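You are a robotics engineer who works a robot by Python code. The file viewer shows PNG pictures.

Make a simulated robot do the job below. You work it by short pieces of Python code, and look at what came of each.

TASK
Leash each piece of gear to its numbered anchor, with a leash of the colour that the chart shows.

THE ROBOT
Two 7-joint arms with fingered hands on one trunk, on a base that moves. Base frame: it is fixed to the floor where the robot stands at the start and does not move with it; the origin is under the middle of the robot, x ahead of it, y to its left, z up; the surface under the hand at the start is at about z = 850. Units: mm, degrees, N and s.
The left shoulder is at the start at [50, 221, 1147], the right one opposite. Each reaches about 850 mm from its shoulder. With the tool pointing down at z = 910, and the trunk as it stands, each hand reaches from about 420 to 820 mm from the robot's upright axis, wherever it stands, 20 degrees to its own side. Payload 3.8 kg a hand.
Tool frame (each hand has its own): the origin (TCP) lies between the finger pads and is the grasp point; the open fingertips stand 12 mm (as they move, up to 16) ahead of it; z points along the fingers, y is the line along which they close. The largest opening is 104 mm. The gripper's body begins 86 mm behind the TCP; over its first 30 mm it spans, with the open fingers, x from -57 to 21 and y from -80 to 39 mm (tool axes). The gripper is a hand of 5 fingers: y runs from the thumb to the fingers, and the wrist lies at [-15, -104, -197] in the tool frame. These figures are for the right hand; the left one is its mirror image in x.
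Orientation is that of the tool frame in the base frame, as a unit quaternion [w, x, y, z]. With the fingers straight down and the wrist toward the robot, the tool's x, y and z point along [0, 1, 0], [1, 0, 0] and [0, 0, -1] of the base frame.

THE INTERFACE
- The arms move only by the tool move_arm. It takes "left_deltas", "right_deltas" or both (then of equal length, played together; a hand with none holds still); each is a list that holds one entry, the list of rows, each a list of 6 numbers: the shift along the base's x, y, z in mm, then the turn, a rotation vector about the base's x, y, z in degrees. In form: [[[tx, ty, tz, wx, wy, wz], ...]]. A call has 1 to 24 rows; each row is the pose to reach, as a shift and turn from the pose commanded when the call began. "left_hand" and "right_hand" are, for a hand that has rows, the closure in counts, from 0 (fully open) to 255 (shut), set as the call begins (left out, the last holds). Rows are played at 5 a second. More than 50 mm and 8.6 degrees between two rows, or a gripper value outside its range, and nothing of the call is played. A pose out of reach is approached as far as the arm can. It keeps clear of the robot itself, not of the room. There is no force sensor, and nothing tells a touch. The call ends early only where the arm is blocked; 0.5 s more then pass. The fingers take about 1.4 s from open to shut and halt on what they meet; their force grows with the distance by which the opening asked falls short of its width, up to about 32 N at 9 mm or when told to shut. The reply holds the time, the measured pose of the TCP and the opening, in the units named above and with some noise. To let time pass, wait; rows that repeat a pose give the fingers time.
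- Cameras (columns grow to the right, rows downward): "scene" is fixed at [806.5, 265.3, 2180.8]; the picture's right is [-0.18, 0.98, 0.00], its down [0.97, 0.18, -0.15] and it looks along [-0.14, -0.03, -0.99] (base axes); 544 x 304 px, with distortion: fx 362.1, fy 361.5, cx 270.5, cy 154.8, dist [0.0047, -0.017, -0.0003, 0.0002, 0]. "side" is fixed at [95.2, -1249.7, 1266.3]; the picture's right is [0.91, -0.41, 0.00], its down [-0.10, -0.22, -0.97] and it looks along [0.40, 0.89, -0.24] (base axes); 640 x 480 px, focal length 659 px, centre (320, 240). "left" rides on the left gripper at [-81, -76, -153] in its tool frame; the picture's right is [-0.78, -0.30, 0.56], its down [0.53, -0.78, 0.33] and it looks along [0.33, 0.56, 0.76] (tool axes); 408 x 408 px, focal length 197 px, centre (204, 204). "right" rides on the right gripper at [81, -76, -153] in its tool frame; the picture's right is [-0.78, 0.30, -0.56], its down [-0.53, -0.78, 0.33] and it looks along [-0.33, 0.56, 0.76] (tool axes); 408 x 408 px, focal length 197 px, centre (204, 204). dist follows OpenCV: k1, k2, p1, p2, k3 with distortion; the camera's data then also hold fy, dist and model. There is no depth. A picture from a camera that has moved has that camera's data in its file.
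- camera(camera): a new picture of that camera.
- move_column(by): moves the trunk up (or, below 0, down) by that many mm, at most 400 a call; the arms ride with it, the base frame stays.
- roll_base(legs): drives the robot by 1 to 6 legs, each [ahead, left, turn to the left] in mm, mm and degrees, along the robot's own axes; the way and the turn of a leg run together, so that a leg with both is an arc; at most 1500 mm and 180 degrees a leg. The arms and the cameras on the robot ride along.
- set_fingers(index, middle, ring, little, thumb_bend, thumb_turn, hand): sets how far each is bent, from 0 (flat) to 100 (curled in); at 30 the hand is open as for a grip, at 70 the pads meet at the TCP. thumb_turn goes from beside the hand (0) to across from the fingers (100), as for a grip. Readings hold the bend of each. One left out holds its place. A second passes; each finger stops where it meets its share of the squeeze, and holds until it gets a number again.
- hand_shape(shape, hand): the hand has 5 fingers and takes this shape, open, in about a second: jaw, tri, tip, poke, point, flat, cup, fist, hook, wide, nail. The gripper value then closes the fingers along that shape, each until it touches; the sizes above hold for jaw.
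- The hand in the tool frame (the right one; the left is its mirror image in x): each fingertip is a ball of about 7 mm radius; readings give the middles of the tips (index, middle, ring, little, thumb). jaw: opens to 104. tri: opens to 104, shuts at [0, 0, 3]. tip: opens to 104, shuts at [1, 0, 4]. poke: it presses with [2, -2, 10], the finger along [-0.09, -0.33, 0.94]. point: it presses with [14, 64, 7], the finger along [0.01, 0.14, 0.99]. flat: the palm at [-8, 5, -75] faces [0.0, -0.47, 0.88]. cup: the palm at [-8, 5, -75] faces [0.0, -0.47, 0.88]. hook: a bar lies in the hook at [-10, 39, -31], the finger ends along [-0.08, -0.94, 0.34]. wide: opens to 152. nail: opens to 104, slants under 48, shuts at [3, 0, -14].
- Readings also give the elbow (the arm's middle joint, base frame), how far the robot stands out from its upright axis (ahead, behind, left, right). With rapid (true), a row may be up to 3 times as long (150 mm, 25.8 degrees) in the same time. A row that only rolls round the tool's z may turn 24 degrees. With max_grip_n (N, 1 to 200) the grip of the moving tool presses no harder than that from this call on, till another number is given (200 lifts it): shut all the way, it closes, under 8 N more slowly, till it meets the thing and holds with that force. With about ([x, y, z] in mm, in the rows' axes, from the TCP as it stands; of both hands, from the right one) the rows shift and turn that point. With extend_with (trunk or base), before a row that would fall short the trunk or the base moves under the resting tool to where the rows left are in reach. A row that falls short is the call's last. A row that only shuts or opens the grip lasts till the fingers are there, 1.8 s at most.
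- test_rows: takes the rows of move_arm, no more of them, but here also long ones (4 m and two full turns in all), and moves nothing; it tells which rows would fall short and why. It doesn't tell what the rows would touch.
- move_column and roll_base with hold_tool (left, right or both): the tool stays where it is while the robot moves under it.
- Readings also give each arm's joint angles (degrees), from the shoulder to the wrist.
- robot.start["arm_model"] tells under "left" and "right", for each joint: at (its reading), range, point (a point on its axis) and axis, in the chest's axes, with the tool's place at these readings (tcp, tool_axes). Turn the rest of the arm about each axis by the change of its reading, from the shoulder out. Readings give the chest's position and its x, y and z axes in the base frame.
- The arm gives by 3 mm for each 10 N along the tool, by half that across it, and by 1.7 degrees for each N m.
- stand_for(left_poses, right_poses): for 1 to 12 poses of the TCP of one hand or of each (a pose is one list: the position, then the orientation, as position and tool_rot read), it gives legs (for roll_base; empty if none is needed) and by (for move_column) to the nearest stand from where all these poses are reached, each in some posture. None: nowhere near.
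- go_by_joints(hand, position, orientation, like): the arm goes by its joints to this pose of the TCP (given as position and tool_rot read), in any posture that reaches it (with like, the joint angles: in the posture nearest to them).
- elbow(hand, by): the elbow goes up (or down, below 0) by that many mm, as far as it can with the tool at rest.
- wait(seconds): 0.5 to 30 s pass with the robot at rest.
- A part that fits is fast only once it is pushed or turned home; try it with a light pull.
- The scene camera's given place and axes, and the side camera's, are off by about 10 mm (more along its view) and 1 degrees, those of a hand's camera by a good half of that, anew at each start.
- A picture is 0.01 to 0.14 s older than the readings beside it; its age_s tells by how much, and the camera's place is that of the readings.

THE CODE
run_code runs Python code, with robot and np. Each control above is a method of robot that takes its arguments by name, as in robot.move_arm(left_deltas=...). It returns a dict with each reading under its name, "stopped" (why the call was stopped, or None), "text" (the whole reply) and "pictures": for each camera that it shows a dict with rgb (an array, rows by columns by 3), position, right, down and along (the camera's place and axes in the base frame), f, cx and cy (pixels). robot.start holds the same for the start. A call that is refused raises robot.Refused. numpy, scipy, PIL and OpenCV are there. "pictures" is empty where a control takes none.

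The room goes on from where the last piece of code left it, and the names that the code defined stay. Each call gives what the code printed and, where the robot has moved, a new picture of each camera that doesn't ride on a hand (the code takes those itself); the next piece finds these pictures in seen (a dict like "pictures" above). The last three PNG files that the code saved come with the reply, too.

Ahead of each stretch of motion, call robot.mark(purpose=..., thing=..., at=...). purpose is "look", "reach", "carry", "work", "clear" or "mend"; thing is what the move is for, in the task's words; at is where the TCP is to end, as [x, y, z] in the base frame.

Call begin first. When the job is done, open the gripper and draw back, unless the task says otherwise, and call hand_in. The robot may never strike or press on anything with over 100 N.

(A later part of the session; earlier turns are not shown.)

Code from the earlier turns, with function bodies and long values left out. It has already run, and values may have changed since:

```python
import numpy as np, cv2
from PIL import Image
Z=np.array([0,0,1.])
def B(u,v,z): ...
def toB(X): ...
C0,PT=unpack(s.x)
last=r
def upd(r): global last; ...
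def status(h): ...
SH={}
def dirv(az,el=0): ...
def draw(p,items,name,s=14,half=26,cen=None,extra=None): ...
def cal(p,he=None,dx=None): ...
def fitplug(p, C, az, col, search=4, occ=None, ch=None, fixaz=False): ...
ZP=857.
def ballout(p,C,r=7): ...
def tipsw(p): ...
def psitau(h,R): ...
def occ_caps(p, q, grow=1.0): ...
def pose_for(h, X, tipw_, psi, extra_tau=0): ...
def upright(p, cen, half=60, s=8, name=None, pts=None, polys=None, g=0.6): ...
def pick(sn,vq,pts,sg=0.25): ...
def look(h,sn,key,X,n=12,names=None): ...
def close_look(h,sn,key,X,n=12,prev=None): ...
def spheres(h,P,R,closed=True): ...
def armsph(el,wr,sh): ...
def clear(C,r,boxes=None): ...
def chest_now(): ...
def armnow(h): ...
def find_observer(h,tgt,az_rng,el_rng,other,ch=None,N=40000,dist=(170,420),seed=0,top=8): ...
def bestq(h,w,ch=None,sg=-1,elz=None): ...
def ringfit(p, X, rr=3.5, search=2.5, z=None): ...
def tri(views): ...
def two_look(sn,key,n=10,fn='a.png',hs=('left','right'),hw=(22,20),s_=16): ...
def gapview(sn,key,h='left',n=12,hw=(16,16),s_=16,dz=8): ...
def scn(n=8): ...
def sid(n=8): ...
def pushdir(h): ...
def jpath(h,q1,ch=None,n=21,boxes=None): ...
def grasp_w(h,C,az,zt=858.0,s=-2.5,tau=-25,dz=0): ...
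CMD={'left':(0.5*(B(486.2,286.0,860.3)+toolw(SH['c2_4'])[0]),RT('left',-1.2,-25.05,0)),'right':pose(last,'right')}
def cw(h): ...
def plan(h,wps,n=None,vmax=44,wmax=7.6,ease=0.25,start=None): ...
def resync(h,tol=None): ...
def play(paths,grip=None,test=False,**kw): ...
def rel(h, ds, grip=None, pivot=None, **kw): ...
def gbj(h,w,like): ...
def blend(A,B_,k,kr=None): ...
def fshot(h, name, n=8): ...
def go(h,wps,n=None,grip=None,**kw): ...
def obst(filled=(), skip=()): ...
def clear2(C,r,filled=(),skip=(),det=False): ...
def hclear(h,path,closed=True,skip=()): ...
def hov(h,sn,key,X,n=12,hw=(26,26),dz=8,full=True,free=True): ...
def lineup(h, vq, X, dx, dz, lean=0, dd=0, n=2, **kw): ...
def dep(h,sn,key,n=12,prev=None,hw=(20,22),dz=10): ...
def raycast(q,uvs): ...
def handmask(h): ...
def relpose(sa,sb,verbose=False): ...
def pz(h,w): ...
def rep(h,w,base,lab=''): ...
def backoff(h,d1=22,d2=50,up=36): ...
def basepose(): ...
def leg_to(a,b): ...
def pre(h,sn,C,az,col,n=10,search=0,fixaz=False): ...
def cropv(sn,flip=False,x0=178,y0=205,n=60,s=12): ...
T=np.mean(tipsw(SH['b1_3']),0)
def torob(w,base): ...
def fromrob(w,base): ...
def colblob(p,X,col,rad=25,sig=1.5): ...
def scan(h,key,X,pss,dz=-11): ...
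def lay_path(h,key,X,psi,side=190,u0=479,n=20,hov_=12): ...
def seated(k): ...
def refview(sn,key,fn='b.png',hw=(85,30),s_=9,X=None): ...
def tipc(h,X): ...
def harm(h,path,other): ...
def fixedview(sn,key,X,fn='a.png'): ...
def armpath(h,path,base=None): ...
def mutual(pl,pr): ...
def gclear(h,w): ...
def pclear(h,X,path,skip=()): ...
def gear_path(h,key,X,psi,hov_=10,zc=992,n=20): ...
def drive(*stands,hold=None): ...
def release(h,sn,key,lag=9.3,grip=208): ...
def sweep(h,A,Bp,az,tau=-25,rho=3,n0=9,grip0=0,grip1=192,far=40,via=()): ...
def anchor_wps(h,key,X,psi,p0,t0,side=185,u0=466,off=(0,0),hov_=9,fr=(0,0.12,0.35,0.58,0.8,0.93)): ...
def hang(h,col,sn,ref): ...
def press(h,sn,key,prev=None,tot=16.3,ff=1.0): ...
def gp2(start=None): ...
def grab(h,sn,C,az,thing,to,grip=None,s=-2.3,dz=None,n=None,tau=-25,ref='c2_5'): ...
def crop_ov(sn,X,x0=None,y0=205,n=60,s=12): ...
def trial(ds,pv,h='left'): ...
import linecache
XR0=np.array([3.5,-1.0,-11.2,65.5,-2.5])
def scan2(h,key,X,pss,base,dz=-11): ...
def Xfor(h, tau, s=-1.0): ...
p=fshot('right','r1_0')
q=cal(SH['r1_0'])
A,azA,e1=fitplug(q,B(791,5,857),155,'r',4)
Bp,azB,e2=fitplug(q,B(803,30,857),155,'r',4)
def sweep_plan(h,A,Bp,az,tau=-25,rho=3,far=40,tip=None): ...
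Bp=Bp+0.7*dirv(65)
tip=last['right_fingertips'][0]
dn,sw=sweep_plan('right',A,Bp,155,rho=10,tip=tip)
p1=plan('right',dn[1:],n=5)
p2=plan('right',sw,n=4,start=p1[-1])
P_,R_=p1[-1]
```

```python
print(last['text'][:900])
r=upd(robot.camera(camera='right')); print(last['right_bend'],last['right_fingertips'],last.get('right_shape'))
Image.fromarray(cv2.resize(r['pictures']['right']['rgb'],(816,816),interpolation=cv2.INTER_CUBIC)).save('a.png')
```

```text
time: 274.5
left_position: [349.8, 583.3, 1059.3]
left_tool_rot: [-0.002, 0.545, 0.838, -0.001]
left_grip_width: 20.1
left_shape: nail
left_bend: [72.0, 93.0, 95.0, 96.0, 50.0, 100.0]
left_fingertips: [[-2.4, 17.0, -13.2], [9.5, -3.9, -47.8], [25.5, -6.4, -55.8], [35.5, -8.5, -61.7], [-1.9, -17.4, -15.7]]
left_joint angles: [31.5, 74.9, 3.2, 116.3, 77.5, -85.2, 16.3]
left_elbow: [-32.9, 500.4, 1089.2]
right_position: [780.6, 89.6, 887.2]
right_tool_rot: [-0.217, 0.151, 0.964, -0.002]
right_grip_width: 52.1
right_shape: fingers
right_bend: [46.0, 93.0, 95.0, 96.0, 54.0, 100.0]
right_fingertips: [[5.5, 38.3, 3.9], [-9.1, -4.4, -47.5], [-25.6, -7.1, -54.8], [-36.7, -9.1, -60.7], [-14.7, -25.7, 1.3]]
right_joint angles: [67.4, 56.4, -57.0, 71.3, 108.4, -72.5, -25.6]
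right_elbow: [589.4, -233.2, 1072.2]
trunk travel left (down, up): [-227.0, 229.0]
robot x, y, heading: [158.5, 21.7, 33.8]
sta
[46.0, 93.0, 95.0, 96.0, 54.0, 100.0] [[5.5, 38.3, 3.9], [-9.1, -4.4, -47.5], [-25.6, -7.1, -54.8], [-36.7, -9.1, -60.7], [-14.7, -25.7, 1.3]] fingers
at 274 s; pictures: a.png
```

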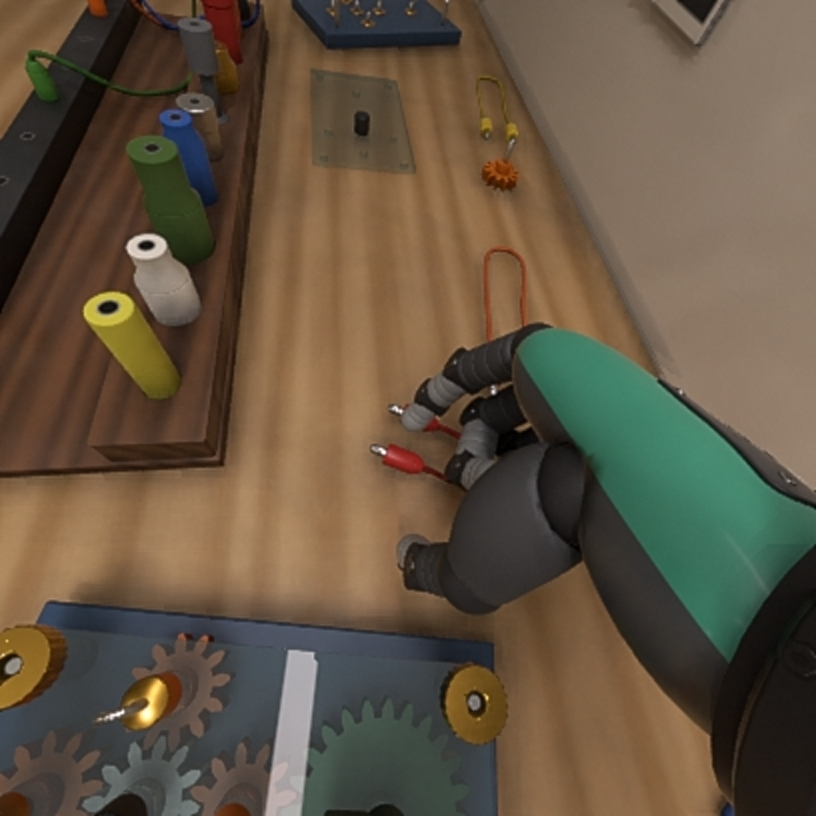

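```python
play({'right':plan('right',[tuple(np.array(dn[1])+[0,0,2,0,0,0])],n=3)}); t2=last['right_fingertips']; print(t2[0],t2[4],last['right_bend'])
if np.linalg.norm(np.array(t2[0])-tip)<1.5:
    p1=plan('right',dn[2:],n=3); p2=plan('right',sw,n=4,start=p1[-1]); play({'right':p1+p2}); print(last['right_fingertips'][0],last['right_fingertips'][4])
    p=fshot('right','r1_2',4); Image.fromarray(cv2.resize(p['rgb'],(816,816),interpolation=cv2.INTER_CUBIC)).save('a.png')
```

```text
[5.5, 55.8, 4.2] [-14.7, -25.7, 1.3] [32.0, 93.0, 95.0, 96.0, 49.0, 100.0]
at 276 s; pictures: scene, side
```

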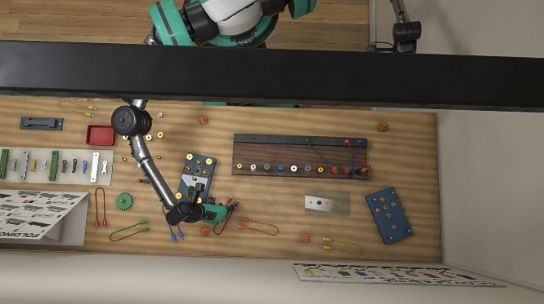

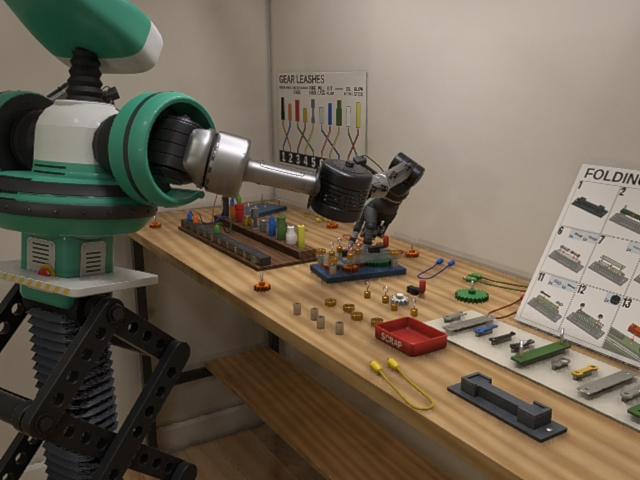

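```python
p=fshot('right','r1_2',8); q=cal(p); print(last['right_fingertips'][0],last['right_fingertips'][4],last['right_bend'],last['time'])
A2,azA,e1=fitplug(q,A,155,'r',0,occ=occ_caps(p,q,1.0),fixaz=True); Bp2,azB,e2=fitplug(q,Bp,155,'r',0,occ=occ_caps(p,q,1.0),fixaz=True); print(toB(A2).round(1),azA,e1,toB(Bp2).round(1),azB,e2)
T=tipsw(p); print(toB(T[0]),toB(T[1]))
Image.fromarray(np.hstack([cv2.resize(p['rgb'],(792,792),interpolation=cv2.INTER_CUBIC),draw(q,[(A+9*dirv(azA),dirv(azA)),(Bp+9*dirv(azB),dirv(azB))],None,9,44,extra=[ballout(q,t) for t in T])])).save('a.png')
```

```text
r1_2 read-cmd [-0.3  0.8  0.2]
[5.5, 55.8, 4.2] [-14.7, -25.7, 1.3] [32.0, 93.0, 95.0, 96.0, 49.0, 100.0] 275.6
[789.9   4.5 857. ] 154.9596499216729 0.056008381444317884 [802.2  30.4 857. ] 154.8661158259078 0.14252646945898306
[806.54  33.23 870.08] [789.56 -48.63 878.38]
at 276 s; pictures: a.png
```

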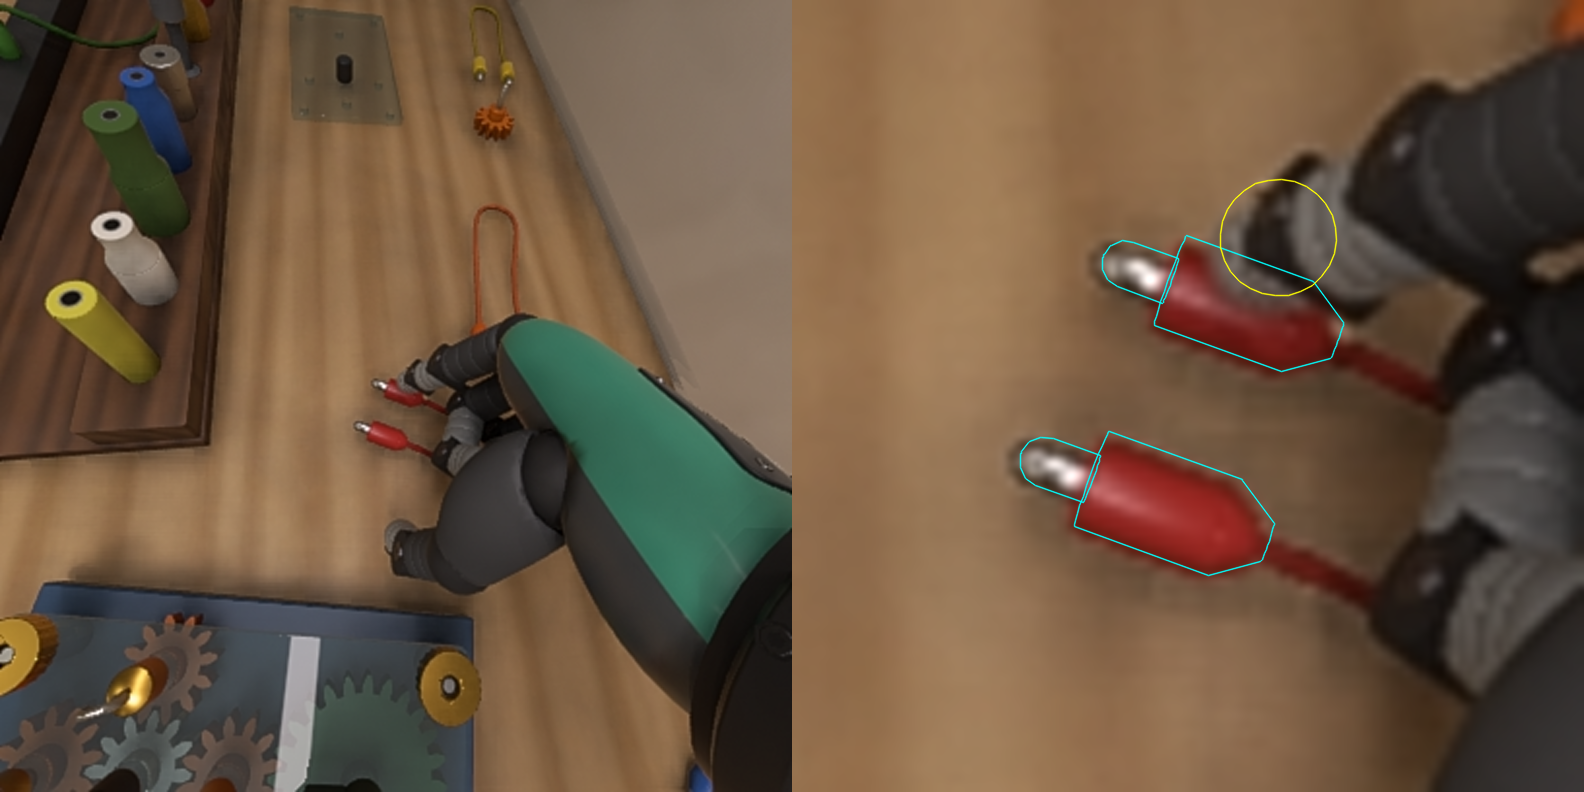

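```python
A=0.5*(A+A2); Bp=0.5*(Bp+Bp2); tip=[5.6,57.2,3.5]
dn,sw=sweep_plan('right',A,Bp,155,rho=10,tip=tip)
p1=plan('right',[tuple(np.array(dn[1])+[0,0,1,0,0,0]),dn[2]],n=7); p2=plan('right',sw,n=4,start=p1[-1])
print([toB(P_+R_@np.array(tip)).round(1).tolist() for P_,R_ in p1+p2])
play({'right':p1+p2}); print(last['right_fingertips'][0],last['right_fingertips'][4])
p=fshot('right','r1_3',4); Image.fromarray(cv2.resize(p['rgb'],(816,816),interpolation=cv2.INTER_CUBIC)).save('a.png')
```

```text
gap 28.4
[[806.7, 33.2, 870.7], [804.3, 28.4, 871.5], [801.6, 22.9, 872.1], [798.8, 17.4, 872.3], [798.8, 17.3, 866.2], [798.8, 17.3, 860.7], [798.8, 17.3, 859.3], [800.5, 21.1, 859.3], [804.1, 28.7, 859.3], [807.6, 36.3, 859.3], [809.4, 40.1, 859.3]]
[6.1, 57.3, 2.8] [-14.7, -25.7, 1.3]
r1_3 read-cmd [-0.3  0.6 -0.2]
at 278 s; pictures: scene, side, a.png
```

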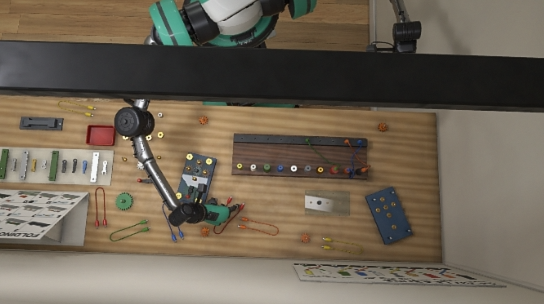

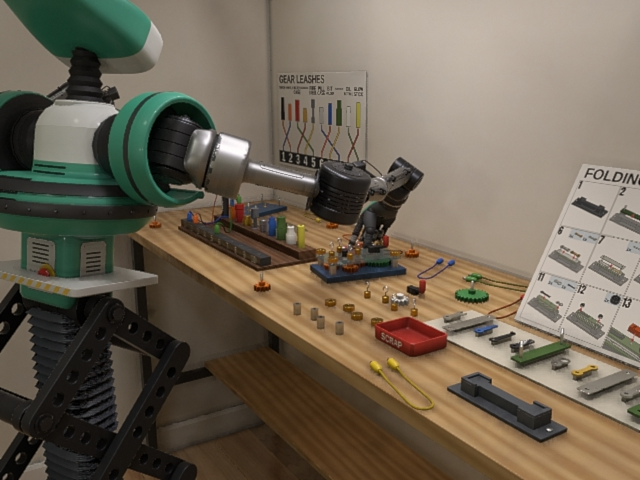

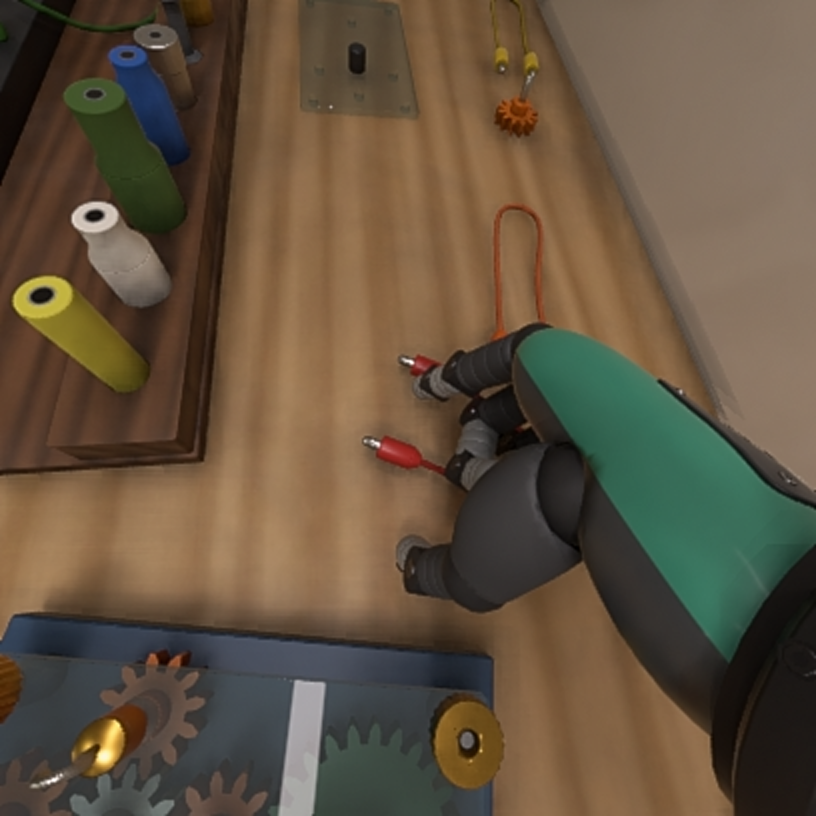

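```python
w=grasp_w('right',A,155,dz=17,s=-0.8); c0=np.array(cw('right'))
go('right',[tuple(0.5*(c0+w)+[0,0,10,0,0,0]),w],n=8,grip=192); status('right'); print(last['right_shape'],last['right_bend'])
C,az=pre('right','r1_4',A,155,'r')
```

```text
right t 280.5 pos [787.9   6.6 863.1] psi,tau,roll [ 65.2 -25.2   0.2] w 24.9 tips [2.6, 17.7, -15.2] [2.1, -19.7, -16.6] el [ 553. -301. 1053.] q [ 64.  53. -55.  70. 108. -68. -29.]
nail [72.0, 93.0, 95.0, 97.0, 50.0, 100.0]
r1_4 read-cmd [-0.1  0.3  1.4]
plug [790.4   4.7 857. ] 154.2 rms 0.046 tips [798.6  20.9 876.5] [783.8 -13.4 877.7]
at 280 s; pictures: scene, side, a.png
```

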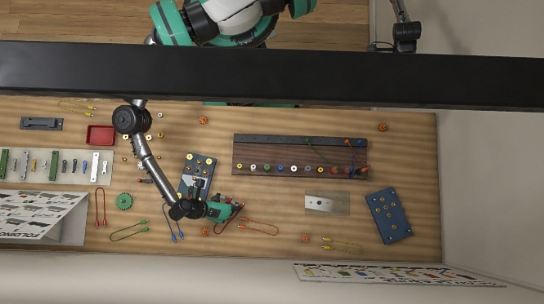

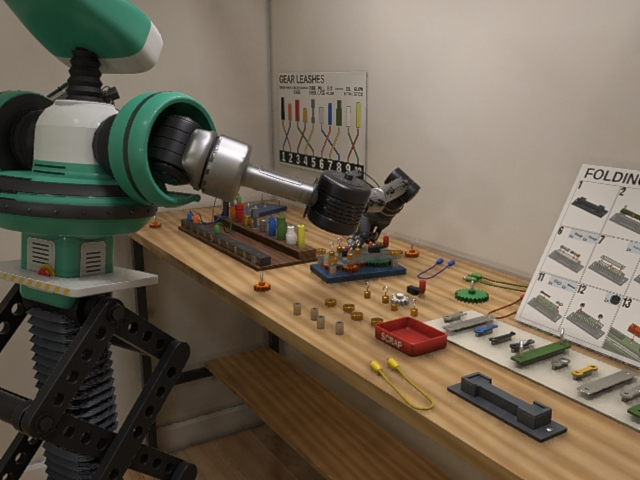

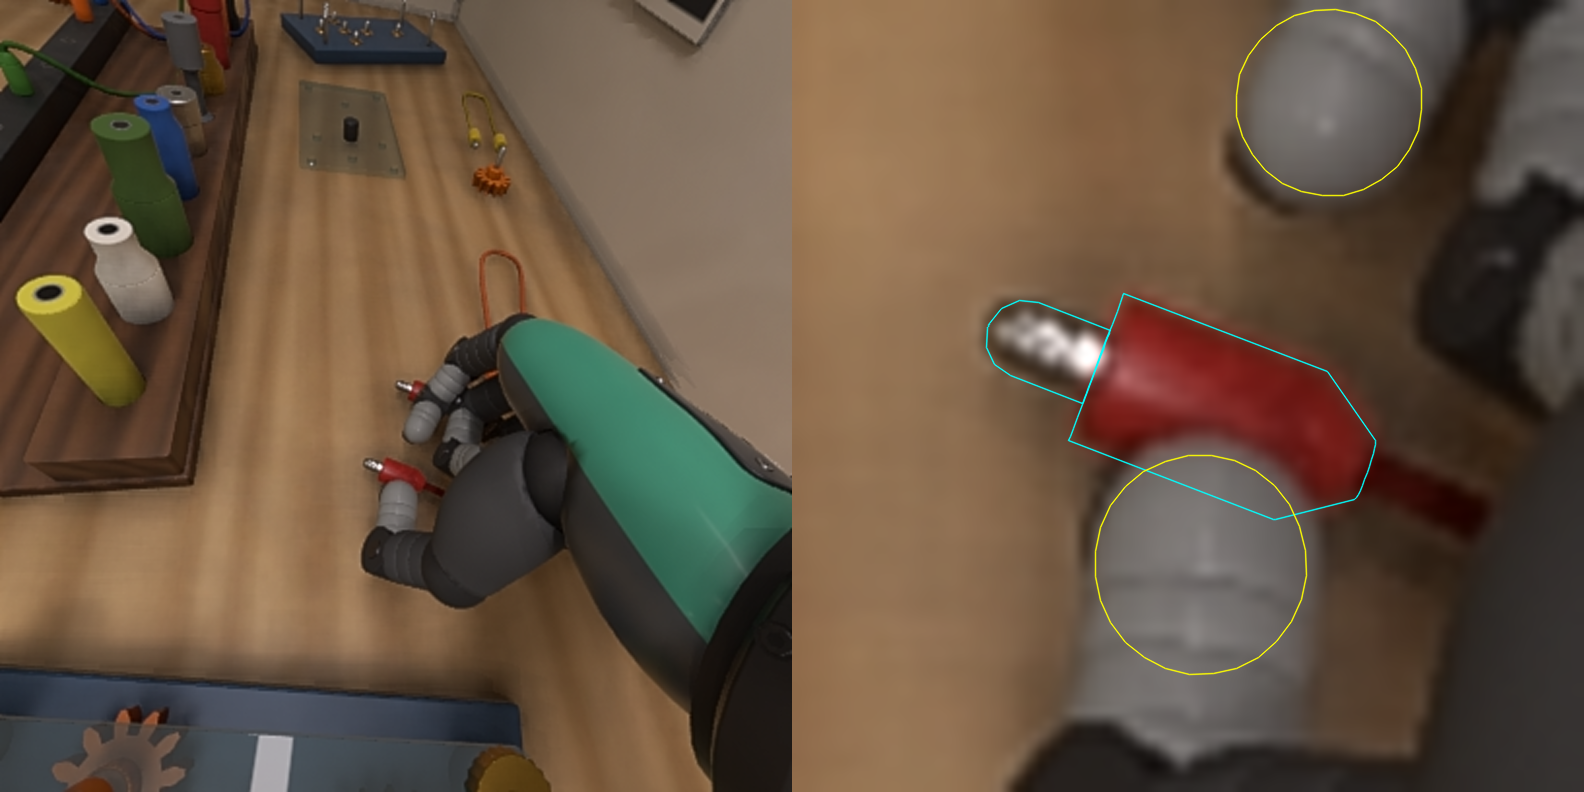

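```python
wa3=pose_for('right',XR0,PT['a3']+Z*9,92)
X=grab('right','r1_5',C,az,'red leash, first plug to anchor 3',wa3,s=-1.3,dz=0.0)
```

```text
right t 281.6 pos [788.3   7.  844.7] psi,tau,roll [ 64.1 -24.7   0.3] w 26.4 tips [2.0, 19.5, -13.9] [1.7, -19.9, -15.6] el [ 550. -301. 1049.] q [ 62.  53. -55.  69. 108. -66. -29.]
right t 283.4 pos [787.8   6.3 845. ] psi,tau,roll [ 64.2 -24.8   0.2] w 5.9 tips [3.9, 8.2, -13.5] [2.1, -12.4, -14.6] el [ 551. -301. 1047.] q [ 62.  53. -55.  69. 108. -66. -29.]
expected in hand [  2.8  -0.3 -12.7]
right t 284.7 pos [787.7   6.3 873.6] psi,tau,roll [ 64.1 -24.7   0.3] w 5.6 tips [3.9, 8.2, -13.5] [2.1, -12.4, -14.6] el [ 553. -308. 1060.] q [ 64.  55. -56.  72. 109. -67. -26.]
r1_5 read-cmd [-0.9 -0.2  1.3]
r1_5 C [-0.3 -0.9 -6.9] al,be [65.3 -3.1] ball [13.3 -1.7 -0.6] uv [190.47 235.37] [206.62 240.42] rms 0.071 w 5.6
at 285 s; pictures: scene, side, a.png, b.png
```

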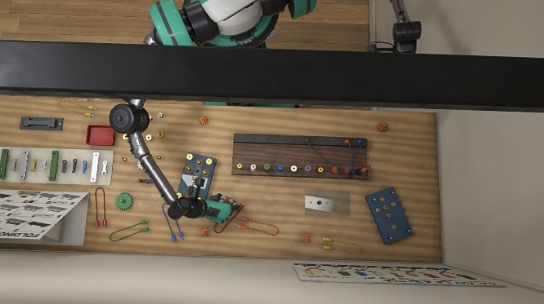

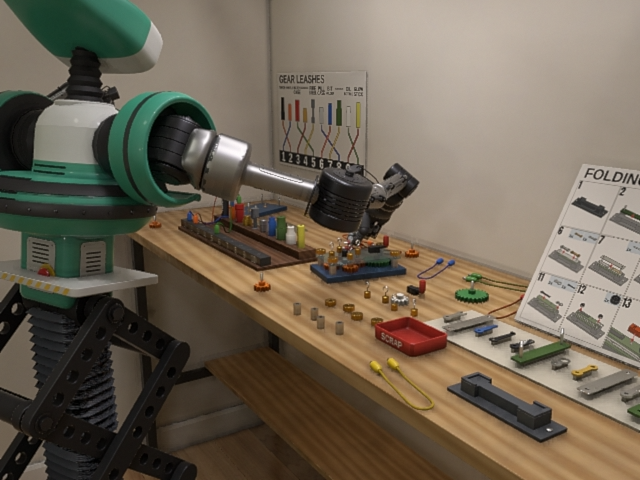

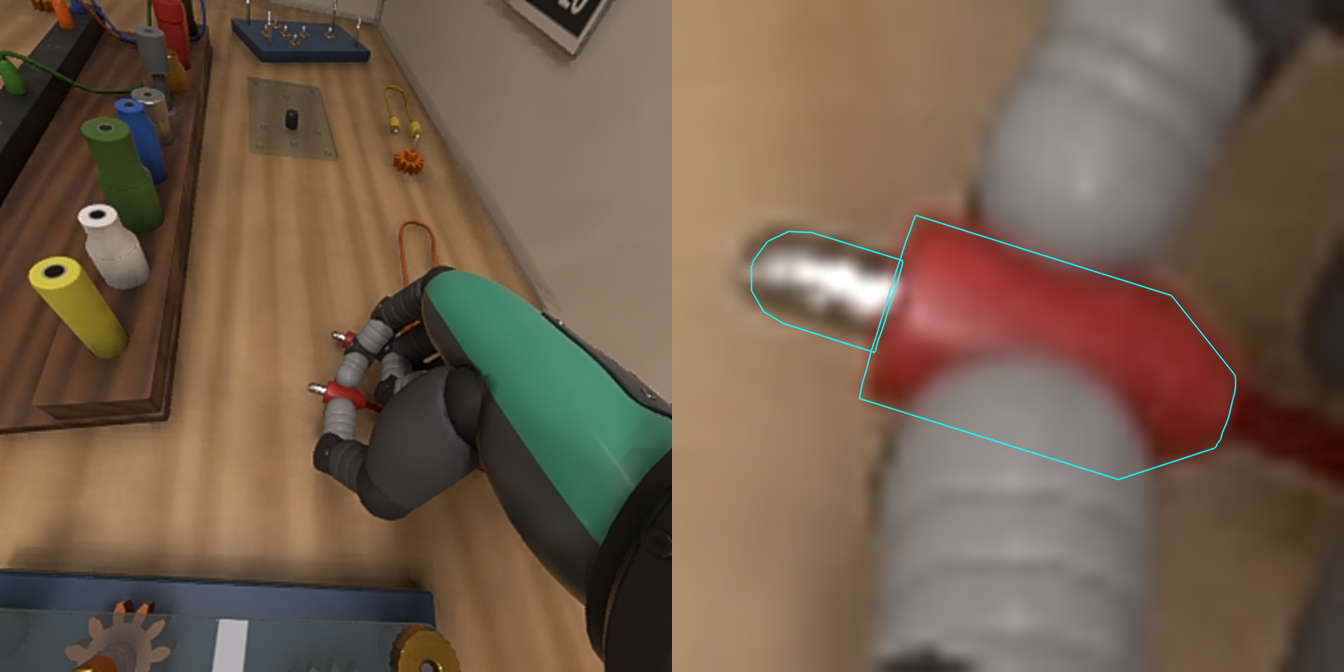

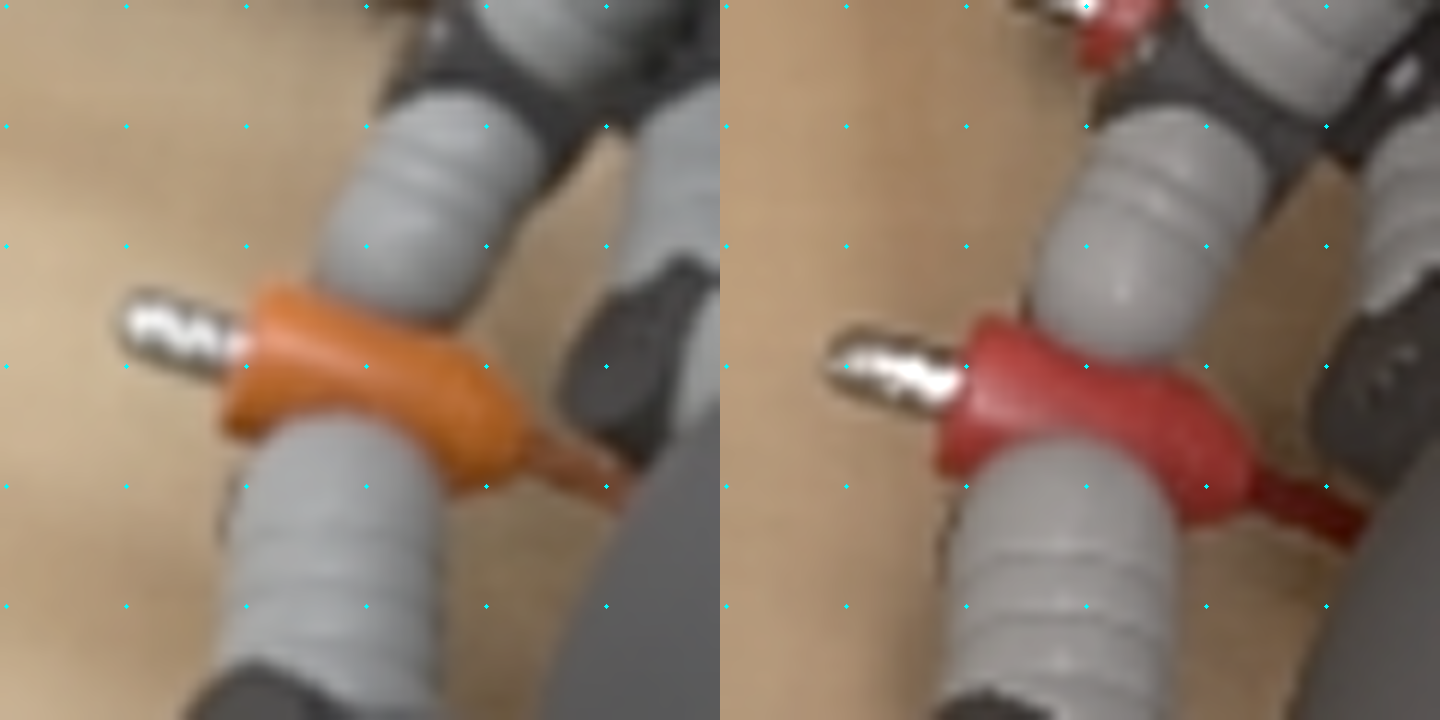

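```python
ks=sorted([k for k in linecache.cache if k.startswith('code') and k[4:].isdigit()],key=lambda k:int(k[4:]))
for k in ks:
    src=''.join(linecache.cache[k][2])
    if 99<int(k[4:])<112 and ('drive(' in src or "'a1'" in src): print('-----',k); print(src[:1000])
X=XR0.copy()
wa=pose_for('right',X,PT['a3']-Z*10,92); wp=grasp_w('left',B(468,210,ZP),-90,tau=-36); wg2=pose_for('left',Xfor('left',-36,-2),PT['g4']-Z*10,-27)
for base in[(30,75,15),(0,75,15),(30,100,20),(60,100,25),(0,120,10)]:
    rep('right',wa,base,'a3'); rep('right',(466,170,1122,75,25,0),base,'lay'); rep('left',wp,base,'pick2'); rep('left',wg2,base,'g4')
```

```text
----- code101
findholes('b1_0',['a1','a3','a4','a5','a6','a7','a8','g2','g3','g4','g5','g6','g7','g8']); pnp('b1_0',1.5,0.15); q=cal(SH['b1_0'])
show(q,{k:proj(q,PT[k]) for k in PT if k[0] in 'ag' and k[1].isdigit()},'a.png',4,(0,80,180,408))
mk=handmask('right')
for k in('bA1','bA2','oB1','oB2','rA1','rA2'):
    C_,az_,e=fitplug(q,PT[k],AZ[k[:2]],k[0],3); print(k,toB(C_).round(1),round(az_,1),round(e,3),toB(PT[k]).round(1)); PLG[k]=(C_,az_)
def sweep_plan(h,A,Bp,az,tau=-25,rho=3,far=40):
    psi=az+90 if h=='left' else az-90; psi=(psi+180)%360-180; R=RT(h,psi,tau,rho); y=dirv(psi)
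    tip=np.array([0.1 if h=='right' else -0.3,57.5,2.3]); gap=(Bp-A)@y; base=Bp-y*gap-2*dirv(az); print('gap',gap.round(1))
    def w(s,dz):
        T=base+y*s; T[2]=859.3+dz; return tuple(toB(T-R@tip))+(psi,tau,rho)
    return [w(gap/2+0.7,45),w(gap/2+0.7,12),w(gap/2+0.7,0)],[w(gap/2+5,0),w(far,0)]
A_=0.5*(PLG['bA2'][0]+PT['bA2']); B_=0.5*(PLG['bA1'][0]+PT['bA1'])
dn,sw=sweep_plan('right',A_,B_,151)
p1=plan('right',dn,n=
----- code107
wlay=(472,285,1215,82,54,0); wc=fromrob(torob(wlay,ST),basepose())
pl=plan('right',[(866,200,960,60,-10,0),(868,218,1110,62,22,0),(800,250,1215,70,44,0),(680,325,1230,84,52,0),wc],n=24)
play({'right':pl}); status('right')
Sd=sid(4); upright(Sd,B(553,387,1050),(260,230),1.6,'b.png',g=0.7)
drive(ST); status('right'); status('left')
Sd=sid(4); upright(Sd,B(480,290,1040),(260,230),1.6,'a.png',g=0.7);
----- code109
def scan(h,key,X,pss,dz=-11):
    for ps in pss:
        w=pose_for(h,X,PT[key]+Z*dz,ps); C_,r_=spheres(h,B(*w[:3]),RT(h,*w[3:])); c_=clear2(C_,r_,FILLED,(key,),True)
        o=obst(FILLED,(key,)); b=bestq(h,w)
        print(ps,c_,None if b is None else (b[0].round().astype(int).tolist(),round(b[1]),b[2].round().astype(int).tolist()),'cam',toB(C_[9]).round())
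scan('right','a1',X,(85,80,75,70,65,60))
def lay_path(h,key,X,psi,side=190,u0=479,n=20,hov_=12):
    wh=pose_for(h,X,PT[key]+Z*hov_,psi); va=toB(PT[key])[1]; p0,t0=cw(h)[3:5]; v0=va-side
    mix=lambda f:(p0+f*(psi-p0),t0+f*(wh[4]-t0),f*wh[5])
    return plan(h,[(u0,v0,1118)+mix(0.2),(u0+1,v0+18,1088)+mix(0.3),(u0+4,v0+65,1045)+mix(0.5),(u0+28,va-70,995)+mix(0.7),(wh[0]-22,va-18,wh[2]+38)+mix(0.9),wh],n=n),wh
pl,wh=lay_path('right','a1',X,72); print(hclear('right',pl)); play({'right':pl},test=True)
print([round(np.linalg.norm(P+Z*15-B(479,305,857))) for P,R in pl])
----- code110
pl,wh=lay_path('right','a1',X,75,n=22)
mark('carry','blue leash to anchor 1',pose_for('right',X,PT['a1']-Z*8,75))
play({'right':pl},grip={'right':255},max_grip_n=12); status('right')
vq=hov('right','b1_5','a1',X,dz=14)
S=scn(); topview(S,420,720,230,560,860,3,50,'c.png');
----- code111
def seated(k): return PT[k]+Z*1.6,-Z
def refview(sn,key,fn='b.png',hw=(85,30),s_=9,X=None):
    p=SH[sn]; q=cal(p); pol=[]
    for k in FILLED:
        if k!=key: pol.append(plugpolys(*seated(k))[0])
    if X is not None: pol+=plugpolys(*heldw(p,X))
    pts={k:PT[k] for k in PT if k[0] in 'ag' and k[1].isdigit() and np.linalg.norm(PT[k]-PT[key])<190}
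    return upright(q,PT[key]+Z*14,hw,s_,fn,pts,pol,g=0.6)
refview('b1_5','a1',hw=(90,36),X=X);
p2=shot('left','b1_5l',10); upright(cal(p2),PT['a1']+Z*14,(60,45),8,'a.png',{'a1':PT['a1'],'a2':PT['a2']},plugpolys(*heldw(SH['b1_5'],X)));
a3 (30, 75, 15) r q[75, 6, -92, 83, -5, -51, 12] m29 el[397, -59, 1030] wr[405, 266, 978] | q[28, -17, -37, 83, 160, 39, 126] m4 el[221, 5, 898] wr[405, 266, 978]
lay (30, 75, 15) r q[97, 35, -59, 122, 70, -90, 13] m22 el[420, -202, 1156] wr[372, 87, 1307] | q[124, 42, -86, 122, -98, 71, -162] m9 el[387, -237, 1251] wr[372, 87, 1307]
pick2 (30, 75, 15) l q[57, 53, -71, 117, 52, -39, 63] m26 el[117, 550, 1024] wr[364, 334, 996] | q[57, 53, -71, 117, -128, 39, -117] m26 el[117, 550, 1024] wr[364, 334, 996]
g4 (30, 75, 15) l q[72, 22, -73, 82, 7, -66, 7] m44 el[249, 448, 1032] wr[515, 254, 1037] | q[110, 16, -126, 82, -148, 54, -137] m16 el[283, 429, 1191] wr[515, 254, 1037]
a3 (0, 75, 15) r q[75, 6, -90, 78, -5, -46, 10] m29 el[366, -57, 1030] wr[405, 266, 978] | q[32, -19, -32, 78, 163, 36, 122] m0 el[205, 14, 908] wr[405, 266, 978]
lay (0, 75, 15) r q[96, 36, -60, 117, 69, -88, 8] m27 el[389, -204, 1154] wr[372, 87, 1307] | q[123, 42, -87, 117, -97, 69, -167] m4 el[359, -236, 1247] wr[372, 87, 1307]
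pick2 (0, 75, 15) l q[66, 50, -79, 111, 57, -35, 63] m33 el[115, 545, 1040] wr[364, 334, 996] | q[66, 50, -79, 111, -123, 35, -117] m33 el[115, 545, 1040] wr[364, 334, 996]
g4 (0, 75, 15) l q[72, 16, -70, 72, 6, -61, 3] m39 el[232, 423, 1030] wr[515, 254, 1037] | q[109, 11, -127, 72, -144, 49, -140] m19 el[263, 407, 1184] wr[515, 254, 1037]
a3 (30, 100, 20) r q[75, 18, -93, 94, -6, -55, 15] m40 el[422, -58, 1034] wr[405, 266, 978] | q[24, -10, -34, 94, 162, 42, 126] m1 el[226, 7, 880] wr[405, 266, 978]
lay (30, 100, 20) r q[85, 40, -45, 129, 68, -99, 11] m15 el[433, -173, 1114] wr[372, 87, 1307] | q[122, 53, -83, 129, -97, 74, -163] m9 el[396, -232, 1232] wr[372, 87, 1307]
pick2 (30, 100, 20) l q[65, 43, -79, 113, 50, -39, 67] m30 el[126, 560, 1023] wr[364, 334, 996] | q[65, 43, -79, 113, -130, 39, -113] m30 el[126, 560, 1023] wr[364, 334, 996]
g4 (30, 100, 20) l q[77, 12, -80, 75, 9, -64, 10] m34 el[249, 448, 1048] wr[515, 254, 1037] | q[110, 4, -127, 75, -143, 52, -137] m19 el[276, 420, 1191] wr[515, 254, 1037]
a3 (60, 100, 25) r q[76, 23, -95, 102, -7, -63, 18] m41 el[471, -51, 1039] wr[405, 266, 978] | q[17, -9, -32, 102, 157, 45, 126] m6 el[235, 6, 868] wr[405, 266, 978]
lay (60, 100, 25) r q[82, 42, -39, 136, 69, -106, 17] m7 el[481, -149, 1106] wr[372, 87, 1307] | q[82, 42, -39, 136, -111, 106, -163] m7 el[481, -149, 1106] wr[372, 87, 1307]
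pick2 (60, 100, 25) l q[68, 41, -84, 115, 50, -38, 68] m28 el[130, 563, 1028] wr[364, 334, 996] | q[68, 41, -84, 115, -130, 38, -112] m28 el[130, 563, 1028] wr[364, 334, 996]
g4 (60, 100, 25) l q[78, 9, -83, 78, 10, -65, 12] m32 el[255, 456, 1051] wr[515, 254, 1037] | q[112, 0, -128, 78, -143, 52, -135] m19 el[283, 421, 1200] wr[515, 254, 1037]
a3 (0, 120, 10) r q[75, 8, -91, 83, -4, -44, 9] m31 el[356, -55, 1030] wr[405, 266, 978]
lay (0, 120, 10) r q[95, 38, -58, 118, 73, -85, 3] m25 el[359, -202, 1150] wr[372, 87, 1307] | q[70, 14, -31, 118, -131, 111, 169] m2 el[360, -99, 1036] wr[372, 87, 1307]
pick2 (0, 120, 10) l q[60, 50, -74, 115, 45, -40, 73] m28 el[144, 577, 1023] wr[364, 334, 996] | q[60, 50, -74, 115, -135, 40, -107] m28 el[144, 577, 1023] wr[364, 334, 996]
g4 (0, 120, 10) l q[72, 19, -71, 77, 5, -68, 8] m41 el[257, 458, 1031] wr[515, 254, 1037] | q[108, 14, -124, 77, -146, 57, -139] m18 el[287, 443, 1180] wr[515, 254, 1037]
at 285 s; pictures: none, as the robot has not moved
```

```python
S3=np.array([10,100,14.]); wlay=(447,203,1222,84,44,0); wc=fromrob(torob(wlay,S3),basepose()); print(np.round(wc))
pl=plan('right',[(800,32,985,64,-12,0),(803,45,1125,66,16,0),(735,85,1226,76,40,0),wc],ease=0.2,vmax=46); print(len(pl)); play({'right':pl},test=True)
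for P_,R_ in pl[2::3]+[pl[-1]]: rep('right',tuple(toB(P_))+psitau('right',R_),tuple(basepose().round().tolist()),str(toB(P_).round()))
print(harm('right',pl,armnow('left')))
```

```text
[ 566.  191. 1222.   96.   44.    0.]
18
18 rows: every row is in reach
[795.  20. 925.] (160.0, -0.0, 26.0) r q[58, 47, -33, 76, 89, -79, -19] m35 el[551, -281, 1031] wr[822, -109, 1106] | q[113, 56, -120, 76, -40, 51, 147] m24 el[566, -302, 1181] wr[822, -109, 1106]
[ 802.   38. 1051.] (160.0, -0.0, 26.0) r q[82, 52, -50, 87, 84, -79, -10] m35 el[572, -287, 1111] wr[771, -63, 1249] | q[63, 26, -8, 87, -129, 104, 160] m10 el[567, -185, 1021] wr[771, -63, 1249]
[ 798.   50. 1152.] (160.0, -0.0, 26.0) r q[107, 53, -70, 93, 79, -79, -8] m35 el[573, -284, 1188] wr[702, -23, 1341] | q[77, 30, -21, 93, -133, 105, 159] m10 el[588, -187, 1080] wr[702, -23, 1341]
[ 726.   90. 1226.] (160.0, -0.0, 26.0) r q[128, 51, -84, 107, 78, -76, -6] m37 el[554, -285, 1253] wr[589, 14, 1386] | q[88, 31, -33, 107, -130, 105, 160] m10 el[595, -188, 1126] wr[589, 14, 1386]
[ 612.  161. 1224.] (160.0, -0.0, 26.0) r q[116, 40, -65, 117, 73, -85, -2] m27 el[579, -225, 1231] wr[488, 55, 1377] | q[88, 19, -35, 117, -131, 110, 164] m4 el[590, -122, 1119] wr[488, 55, 1377]
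[ 566.  191. 1222.] (160.0, -0.0, 26.0) r q[112, 32, -60, 118, 70, -89, 0] m25 el[586, -186, 1222] wr[452, 74, 1374] | q[90, 14, -38, 118, -130, 110, 168] m4 el[585, -98, 1127] wr[452, 74, 1374]
[ 566.  191. 1222.] (160.0, -0.0, 26.0) r q[112, 32, -60, 118, 70, -89, 0] m25 el[586, -186, 1222] wr[452, 74, 1374] | q[90, 14, -38, 118, -130, 110, 168] m4 el[585, -98, 1127] wr[452, 74, 1374]
[597, 587, 566, 540, 515, 493, 475, 459, 442, 424, 405, 383, 353, 313, 274, 240, 224, 221]
at 285 s; pictures: scene, side
```

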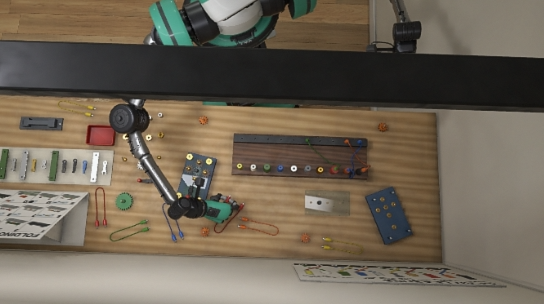

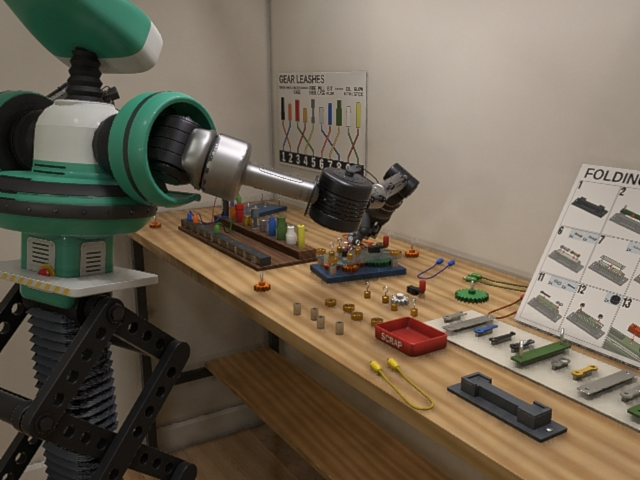

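```python
pl=plan('right',[(800,32,985,64,-12,0),(803,45,1125,66,16,0),(735,85,1226,76,40,0),wc],n=22,ease=0.22)
play({'right':pl}); status('right')
drive(S3); status('right'); status('left')
off=hang('right','r','r1_6','r1_5')
Sd=sid(4); upright(Sd,CMD['right'][0]-Z*160,(220,240),1.6,'b.png',g=0.7);
```

```text
right t 289.5 pos [ 566.2  190.2 1221.8] psi,tau,roll [96.  44.   0.2] w 4.1 tips [4.4, 7.4, -13.6] [2.7, -12.7, -15.0] el [ 587. -185. 1220.] q [111.  32. -60. 119.  70. -89.  -0.]
legs [[-107.0, 146.0, -12.0]] base [ 11.9 101.7  13.8] stands out [528.0, 362.0, 576.0, 418.0]
right t 292.1 pos [ 449.1  204.9 1221.8] psi,tau,roll [84.  43.9  0.2] w 4.7 tips [4.4, 7.4, -13.6] [2.0, -12.7, -14.4] el [ 389. -165. 1222.] q [110.  32. -60. 119.  70. -89.  -0.]
left t 292.1 pos [ 383.2  564.8 1060.3] psi,tau,roll [3.9 0.2 0.1] w 20.1 tips [-2.4, 17.0, -13.2] [-1.9, -17.4, -15.7] el [  -4.  618. 1094.] q [ 31.  75.   3. 116.  77. -85.  16.]
r1_6 read-cmd [-0.3  0.2 -0. ]
hangs at [471. 200. 984.] from TCP [  22.   -5. -238.] [array([-2.13,  1.3 ]), array([3.9 , 2.88])]
at 295 s; pictures: scene, side, a.png, b.png
```

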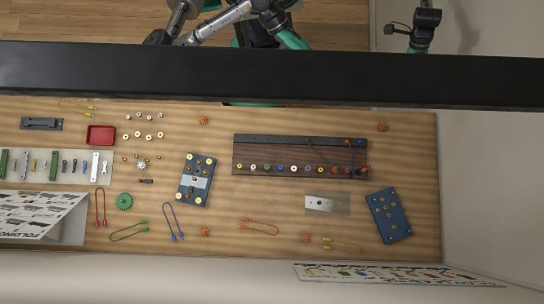

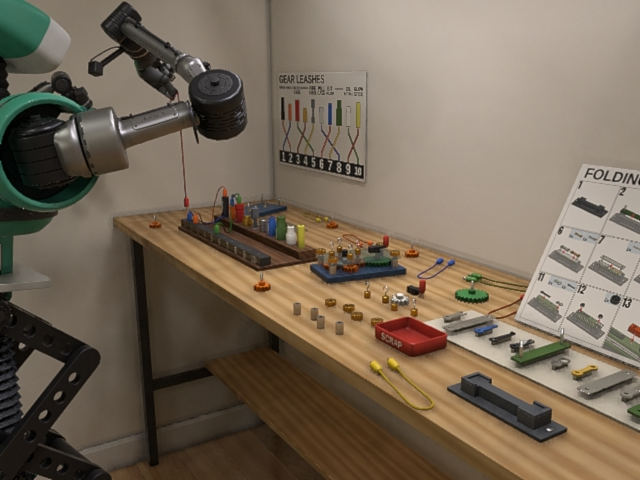

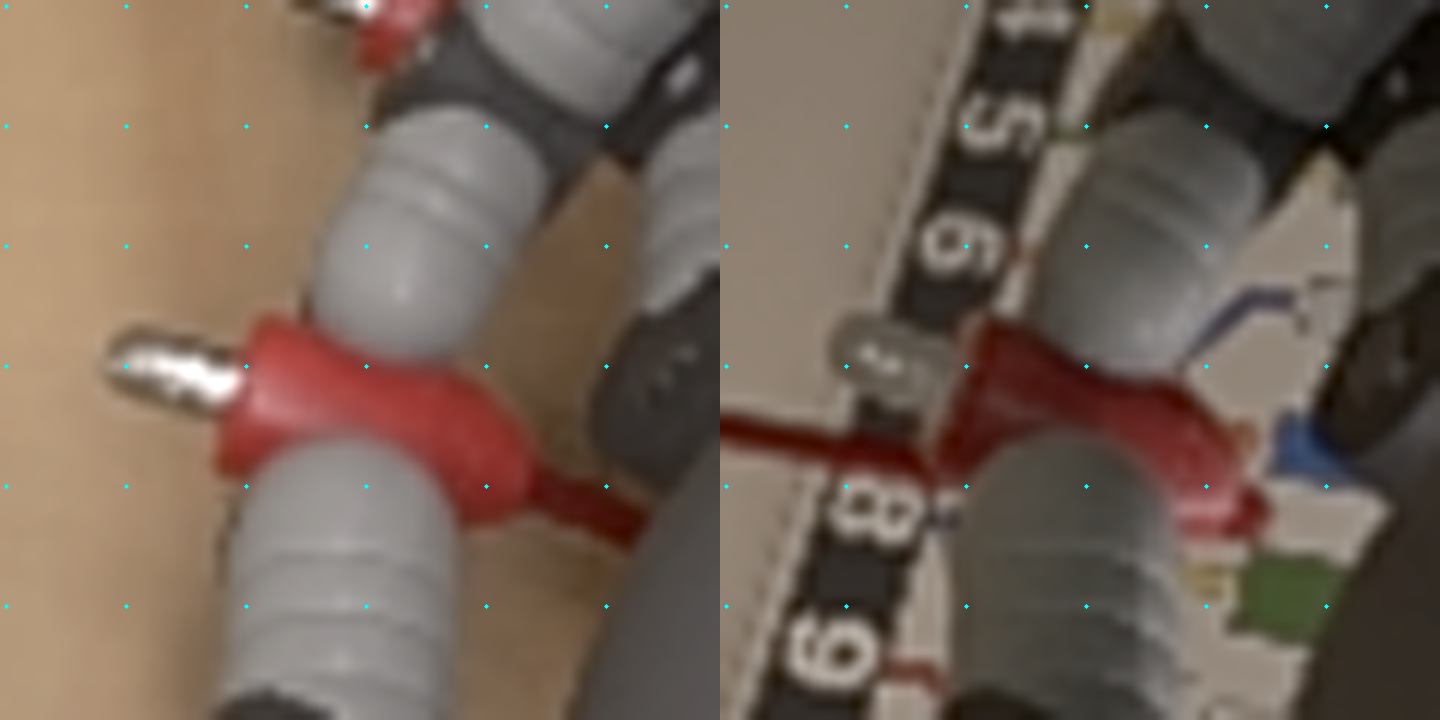

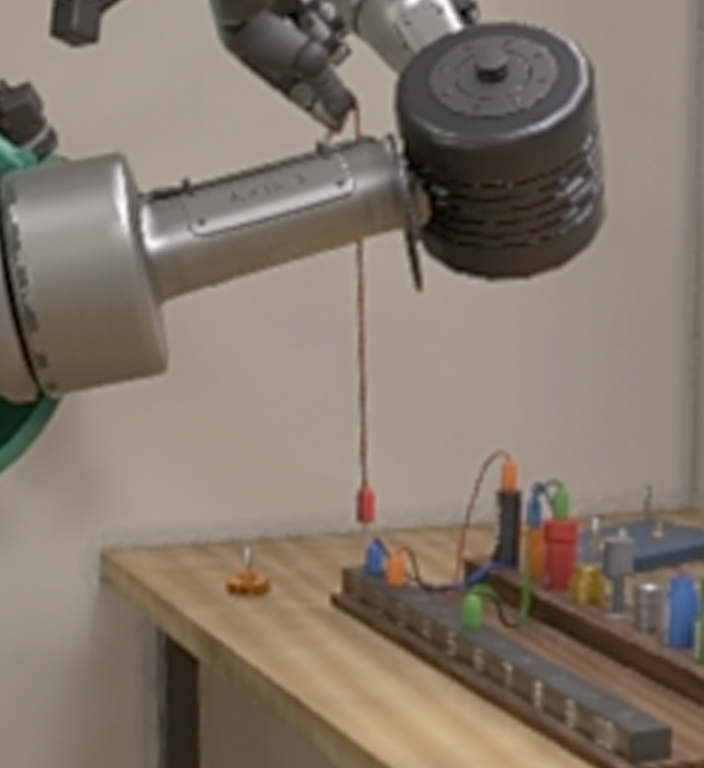

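```python
X=np.array([3.5,-1.0,-11.2,72,-1.5])
Image.fromarray(np.hstack([crop_ov('r1_5',XR0,178),crop_ov('r1_6',X,178)])).save('a.png')
def lay_wps(h,key,X,psi,p0,t0,v0,u0=468,off=(0,0),hov_=9,vx=-42,fr=(0,0.03,0.1,0.25,0.45,0.65,0.85)):
    wh=pose_for(h,X,PT[key]+Z*hov_,psi); va=toB(PT[key])[1]; ou,ov=off
    mix=lambda f:(p0+f*(psi-p0),t0+f*(wh[4]-t0),f*wh[5])
    return [(u0-ou,v0-ov,1128)+mix(fr[0]),(u0-ou,v0+7-ov,1104)+mix(fr[1]),(u0-ou,v0+46-ov,1085)+mix(fr[2]),(u0-ou*0.7,v0+92-ov,1054)+mix(fr[3]),(u0+14,0.5*(v0+92+va+vx)+8,1012)+mix(fr[4]),(535,va+vx,976)+mix(fr[5]),(584,va+vx+8,950)+mix(fr[6]),(wh[0]+7,wh[1]-6,wh[2]+22)+mix(1),wh],wh
wps,wh=lay_wps('right','a3',X,90,84,44,203,off=(7,-2)); print(np.round(wps))
pl=plan('right',wps,n=24,ease=0.18); print(len(pl),hclear('right',pl),pclear('right',X,pl)); play({'right':pl},test=True); print(harm('right',pl,armnow('left')))
scan('right','a3',X,(80,85,90,95,100),dz=-9)
```

```text
[[ 461.  205. 1128.   84.   44.   -0.]
 [ 461.  212. 1104.   84.   45.   -0.]
 [ 461.  251. 1085.   85.   47.   -0.]
 [ 463.  297. 1054.   86.   51.   -0.]
 [ 482.  324. 1012.   87.   57.   -1.]
 [ 535.  337.  976.   88.   62.   -1.]
 [ 584.  345.  950.   89.   68.   -1.]
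 [ 582.  374.  930.   90.   72.   -2.]
 [ 575.  380.  908.   90.   72.   -2.]]
24 [334. 328. 314. 294. 272. 251. 231. 214. 203. 192. 181. 167. 148. 126. 104.  83.  64.  48.  37.  33.  19.  12.  10.  10.] [328, 322, 308, 289, 268, 248, 228, 210, 199, 187, 175, 162, 145, 127, 107, 89, 73, 62, 56, 41, 28, 15, 9, 8]
24 rows: every row is in reach
[220, 220, 221, 223, 225, 227, 227, 216, 199, 185, 174, 170, 175, 183, 186, 192, 195, 201, 209, 204, 197, 198, 199, 200]
80 (np.float64(3.5), 25, [563.0, 427.0, 905.0, 6.0], np.float64(0.4)) ([73, 2, -93, 79, -14, -63, 15], 25, [365, -19, 1023]) cam [384. 329. 857.]
85 (np.float64(7.4), 24, [563.0, 427.0, 905.0, 6.0], np.float64(0.4)) ([73, 5, -93, 82, -14, -58, 14], 28, [370, -34, 1024]) cam [389. 314. 857.]
90 (np.float64(8.7), 24, [563.0, 427.0, 905.0, 6.0], np.float64(0.4)) ([73, 8, -93, 84, -14, -52, 13], 31, [374, -49, 1024]) cam [396. 299. 857.]
95 (np.float64(10.4), 24, [563.0, 427.0, 905.0, 6.0], np.float64(0.4)) ([73, 11, -92, 85, -14, -46, 12], 34, [376, -63, 1025]) cam [403. 284. 857.]
100 (np.float64(12.3), 24, [563.0, 427.0, 905.0, 6.0], np.float64(-2.8)) ([73, 14, -92, 86, -14, -39, 10], 37, [378, -76, 1025]) cam [412. 271. 857.]
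at 295 s; pictures: scene, side, a.png
```

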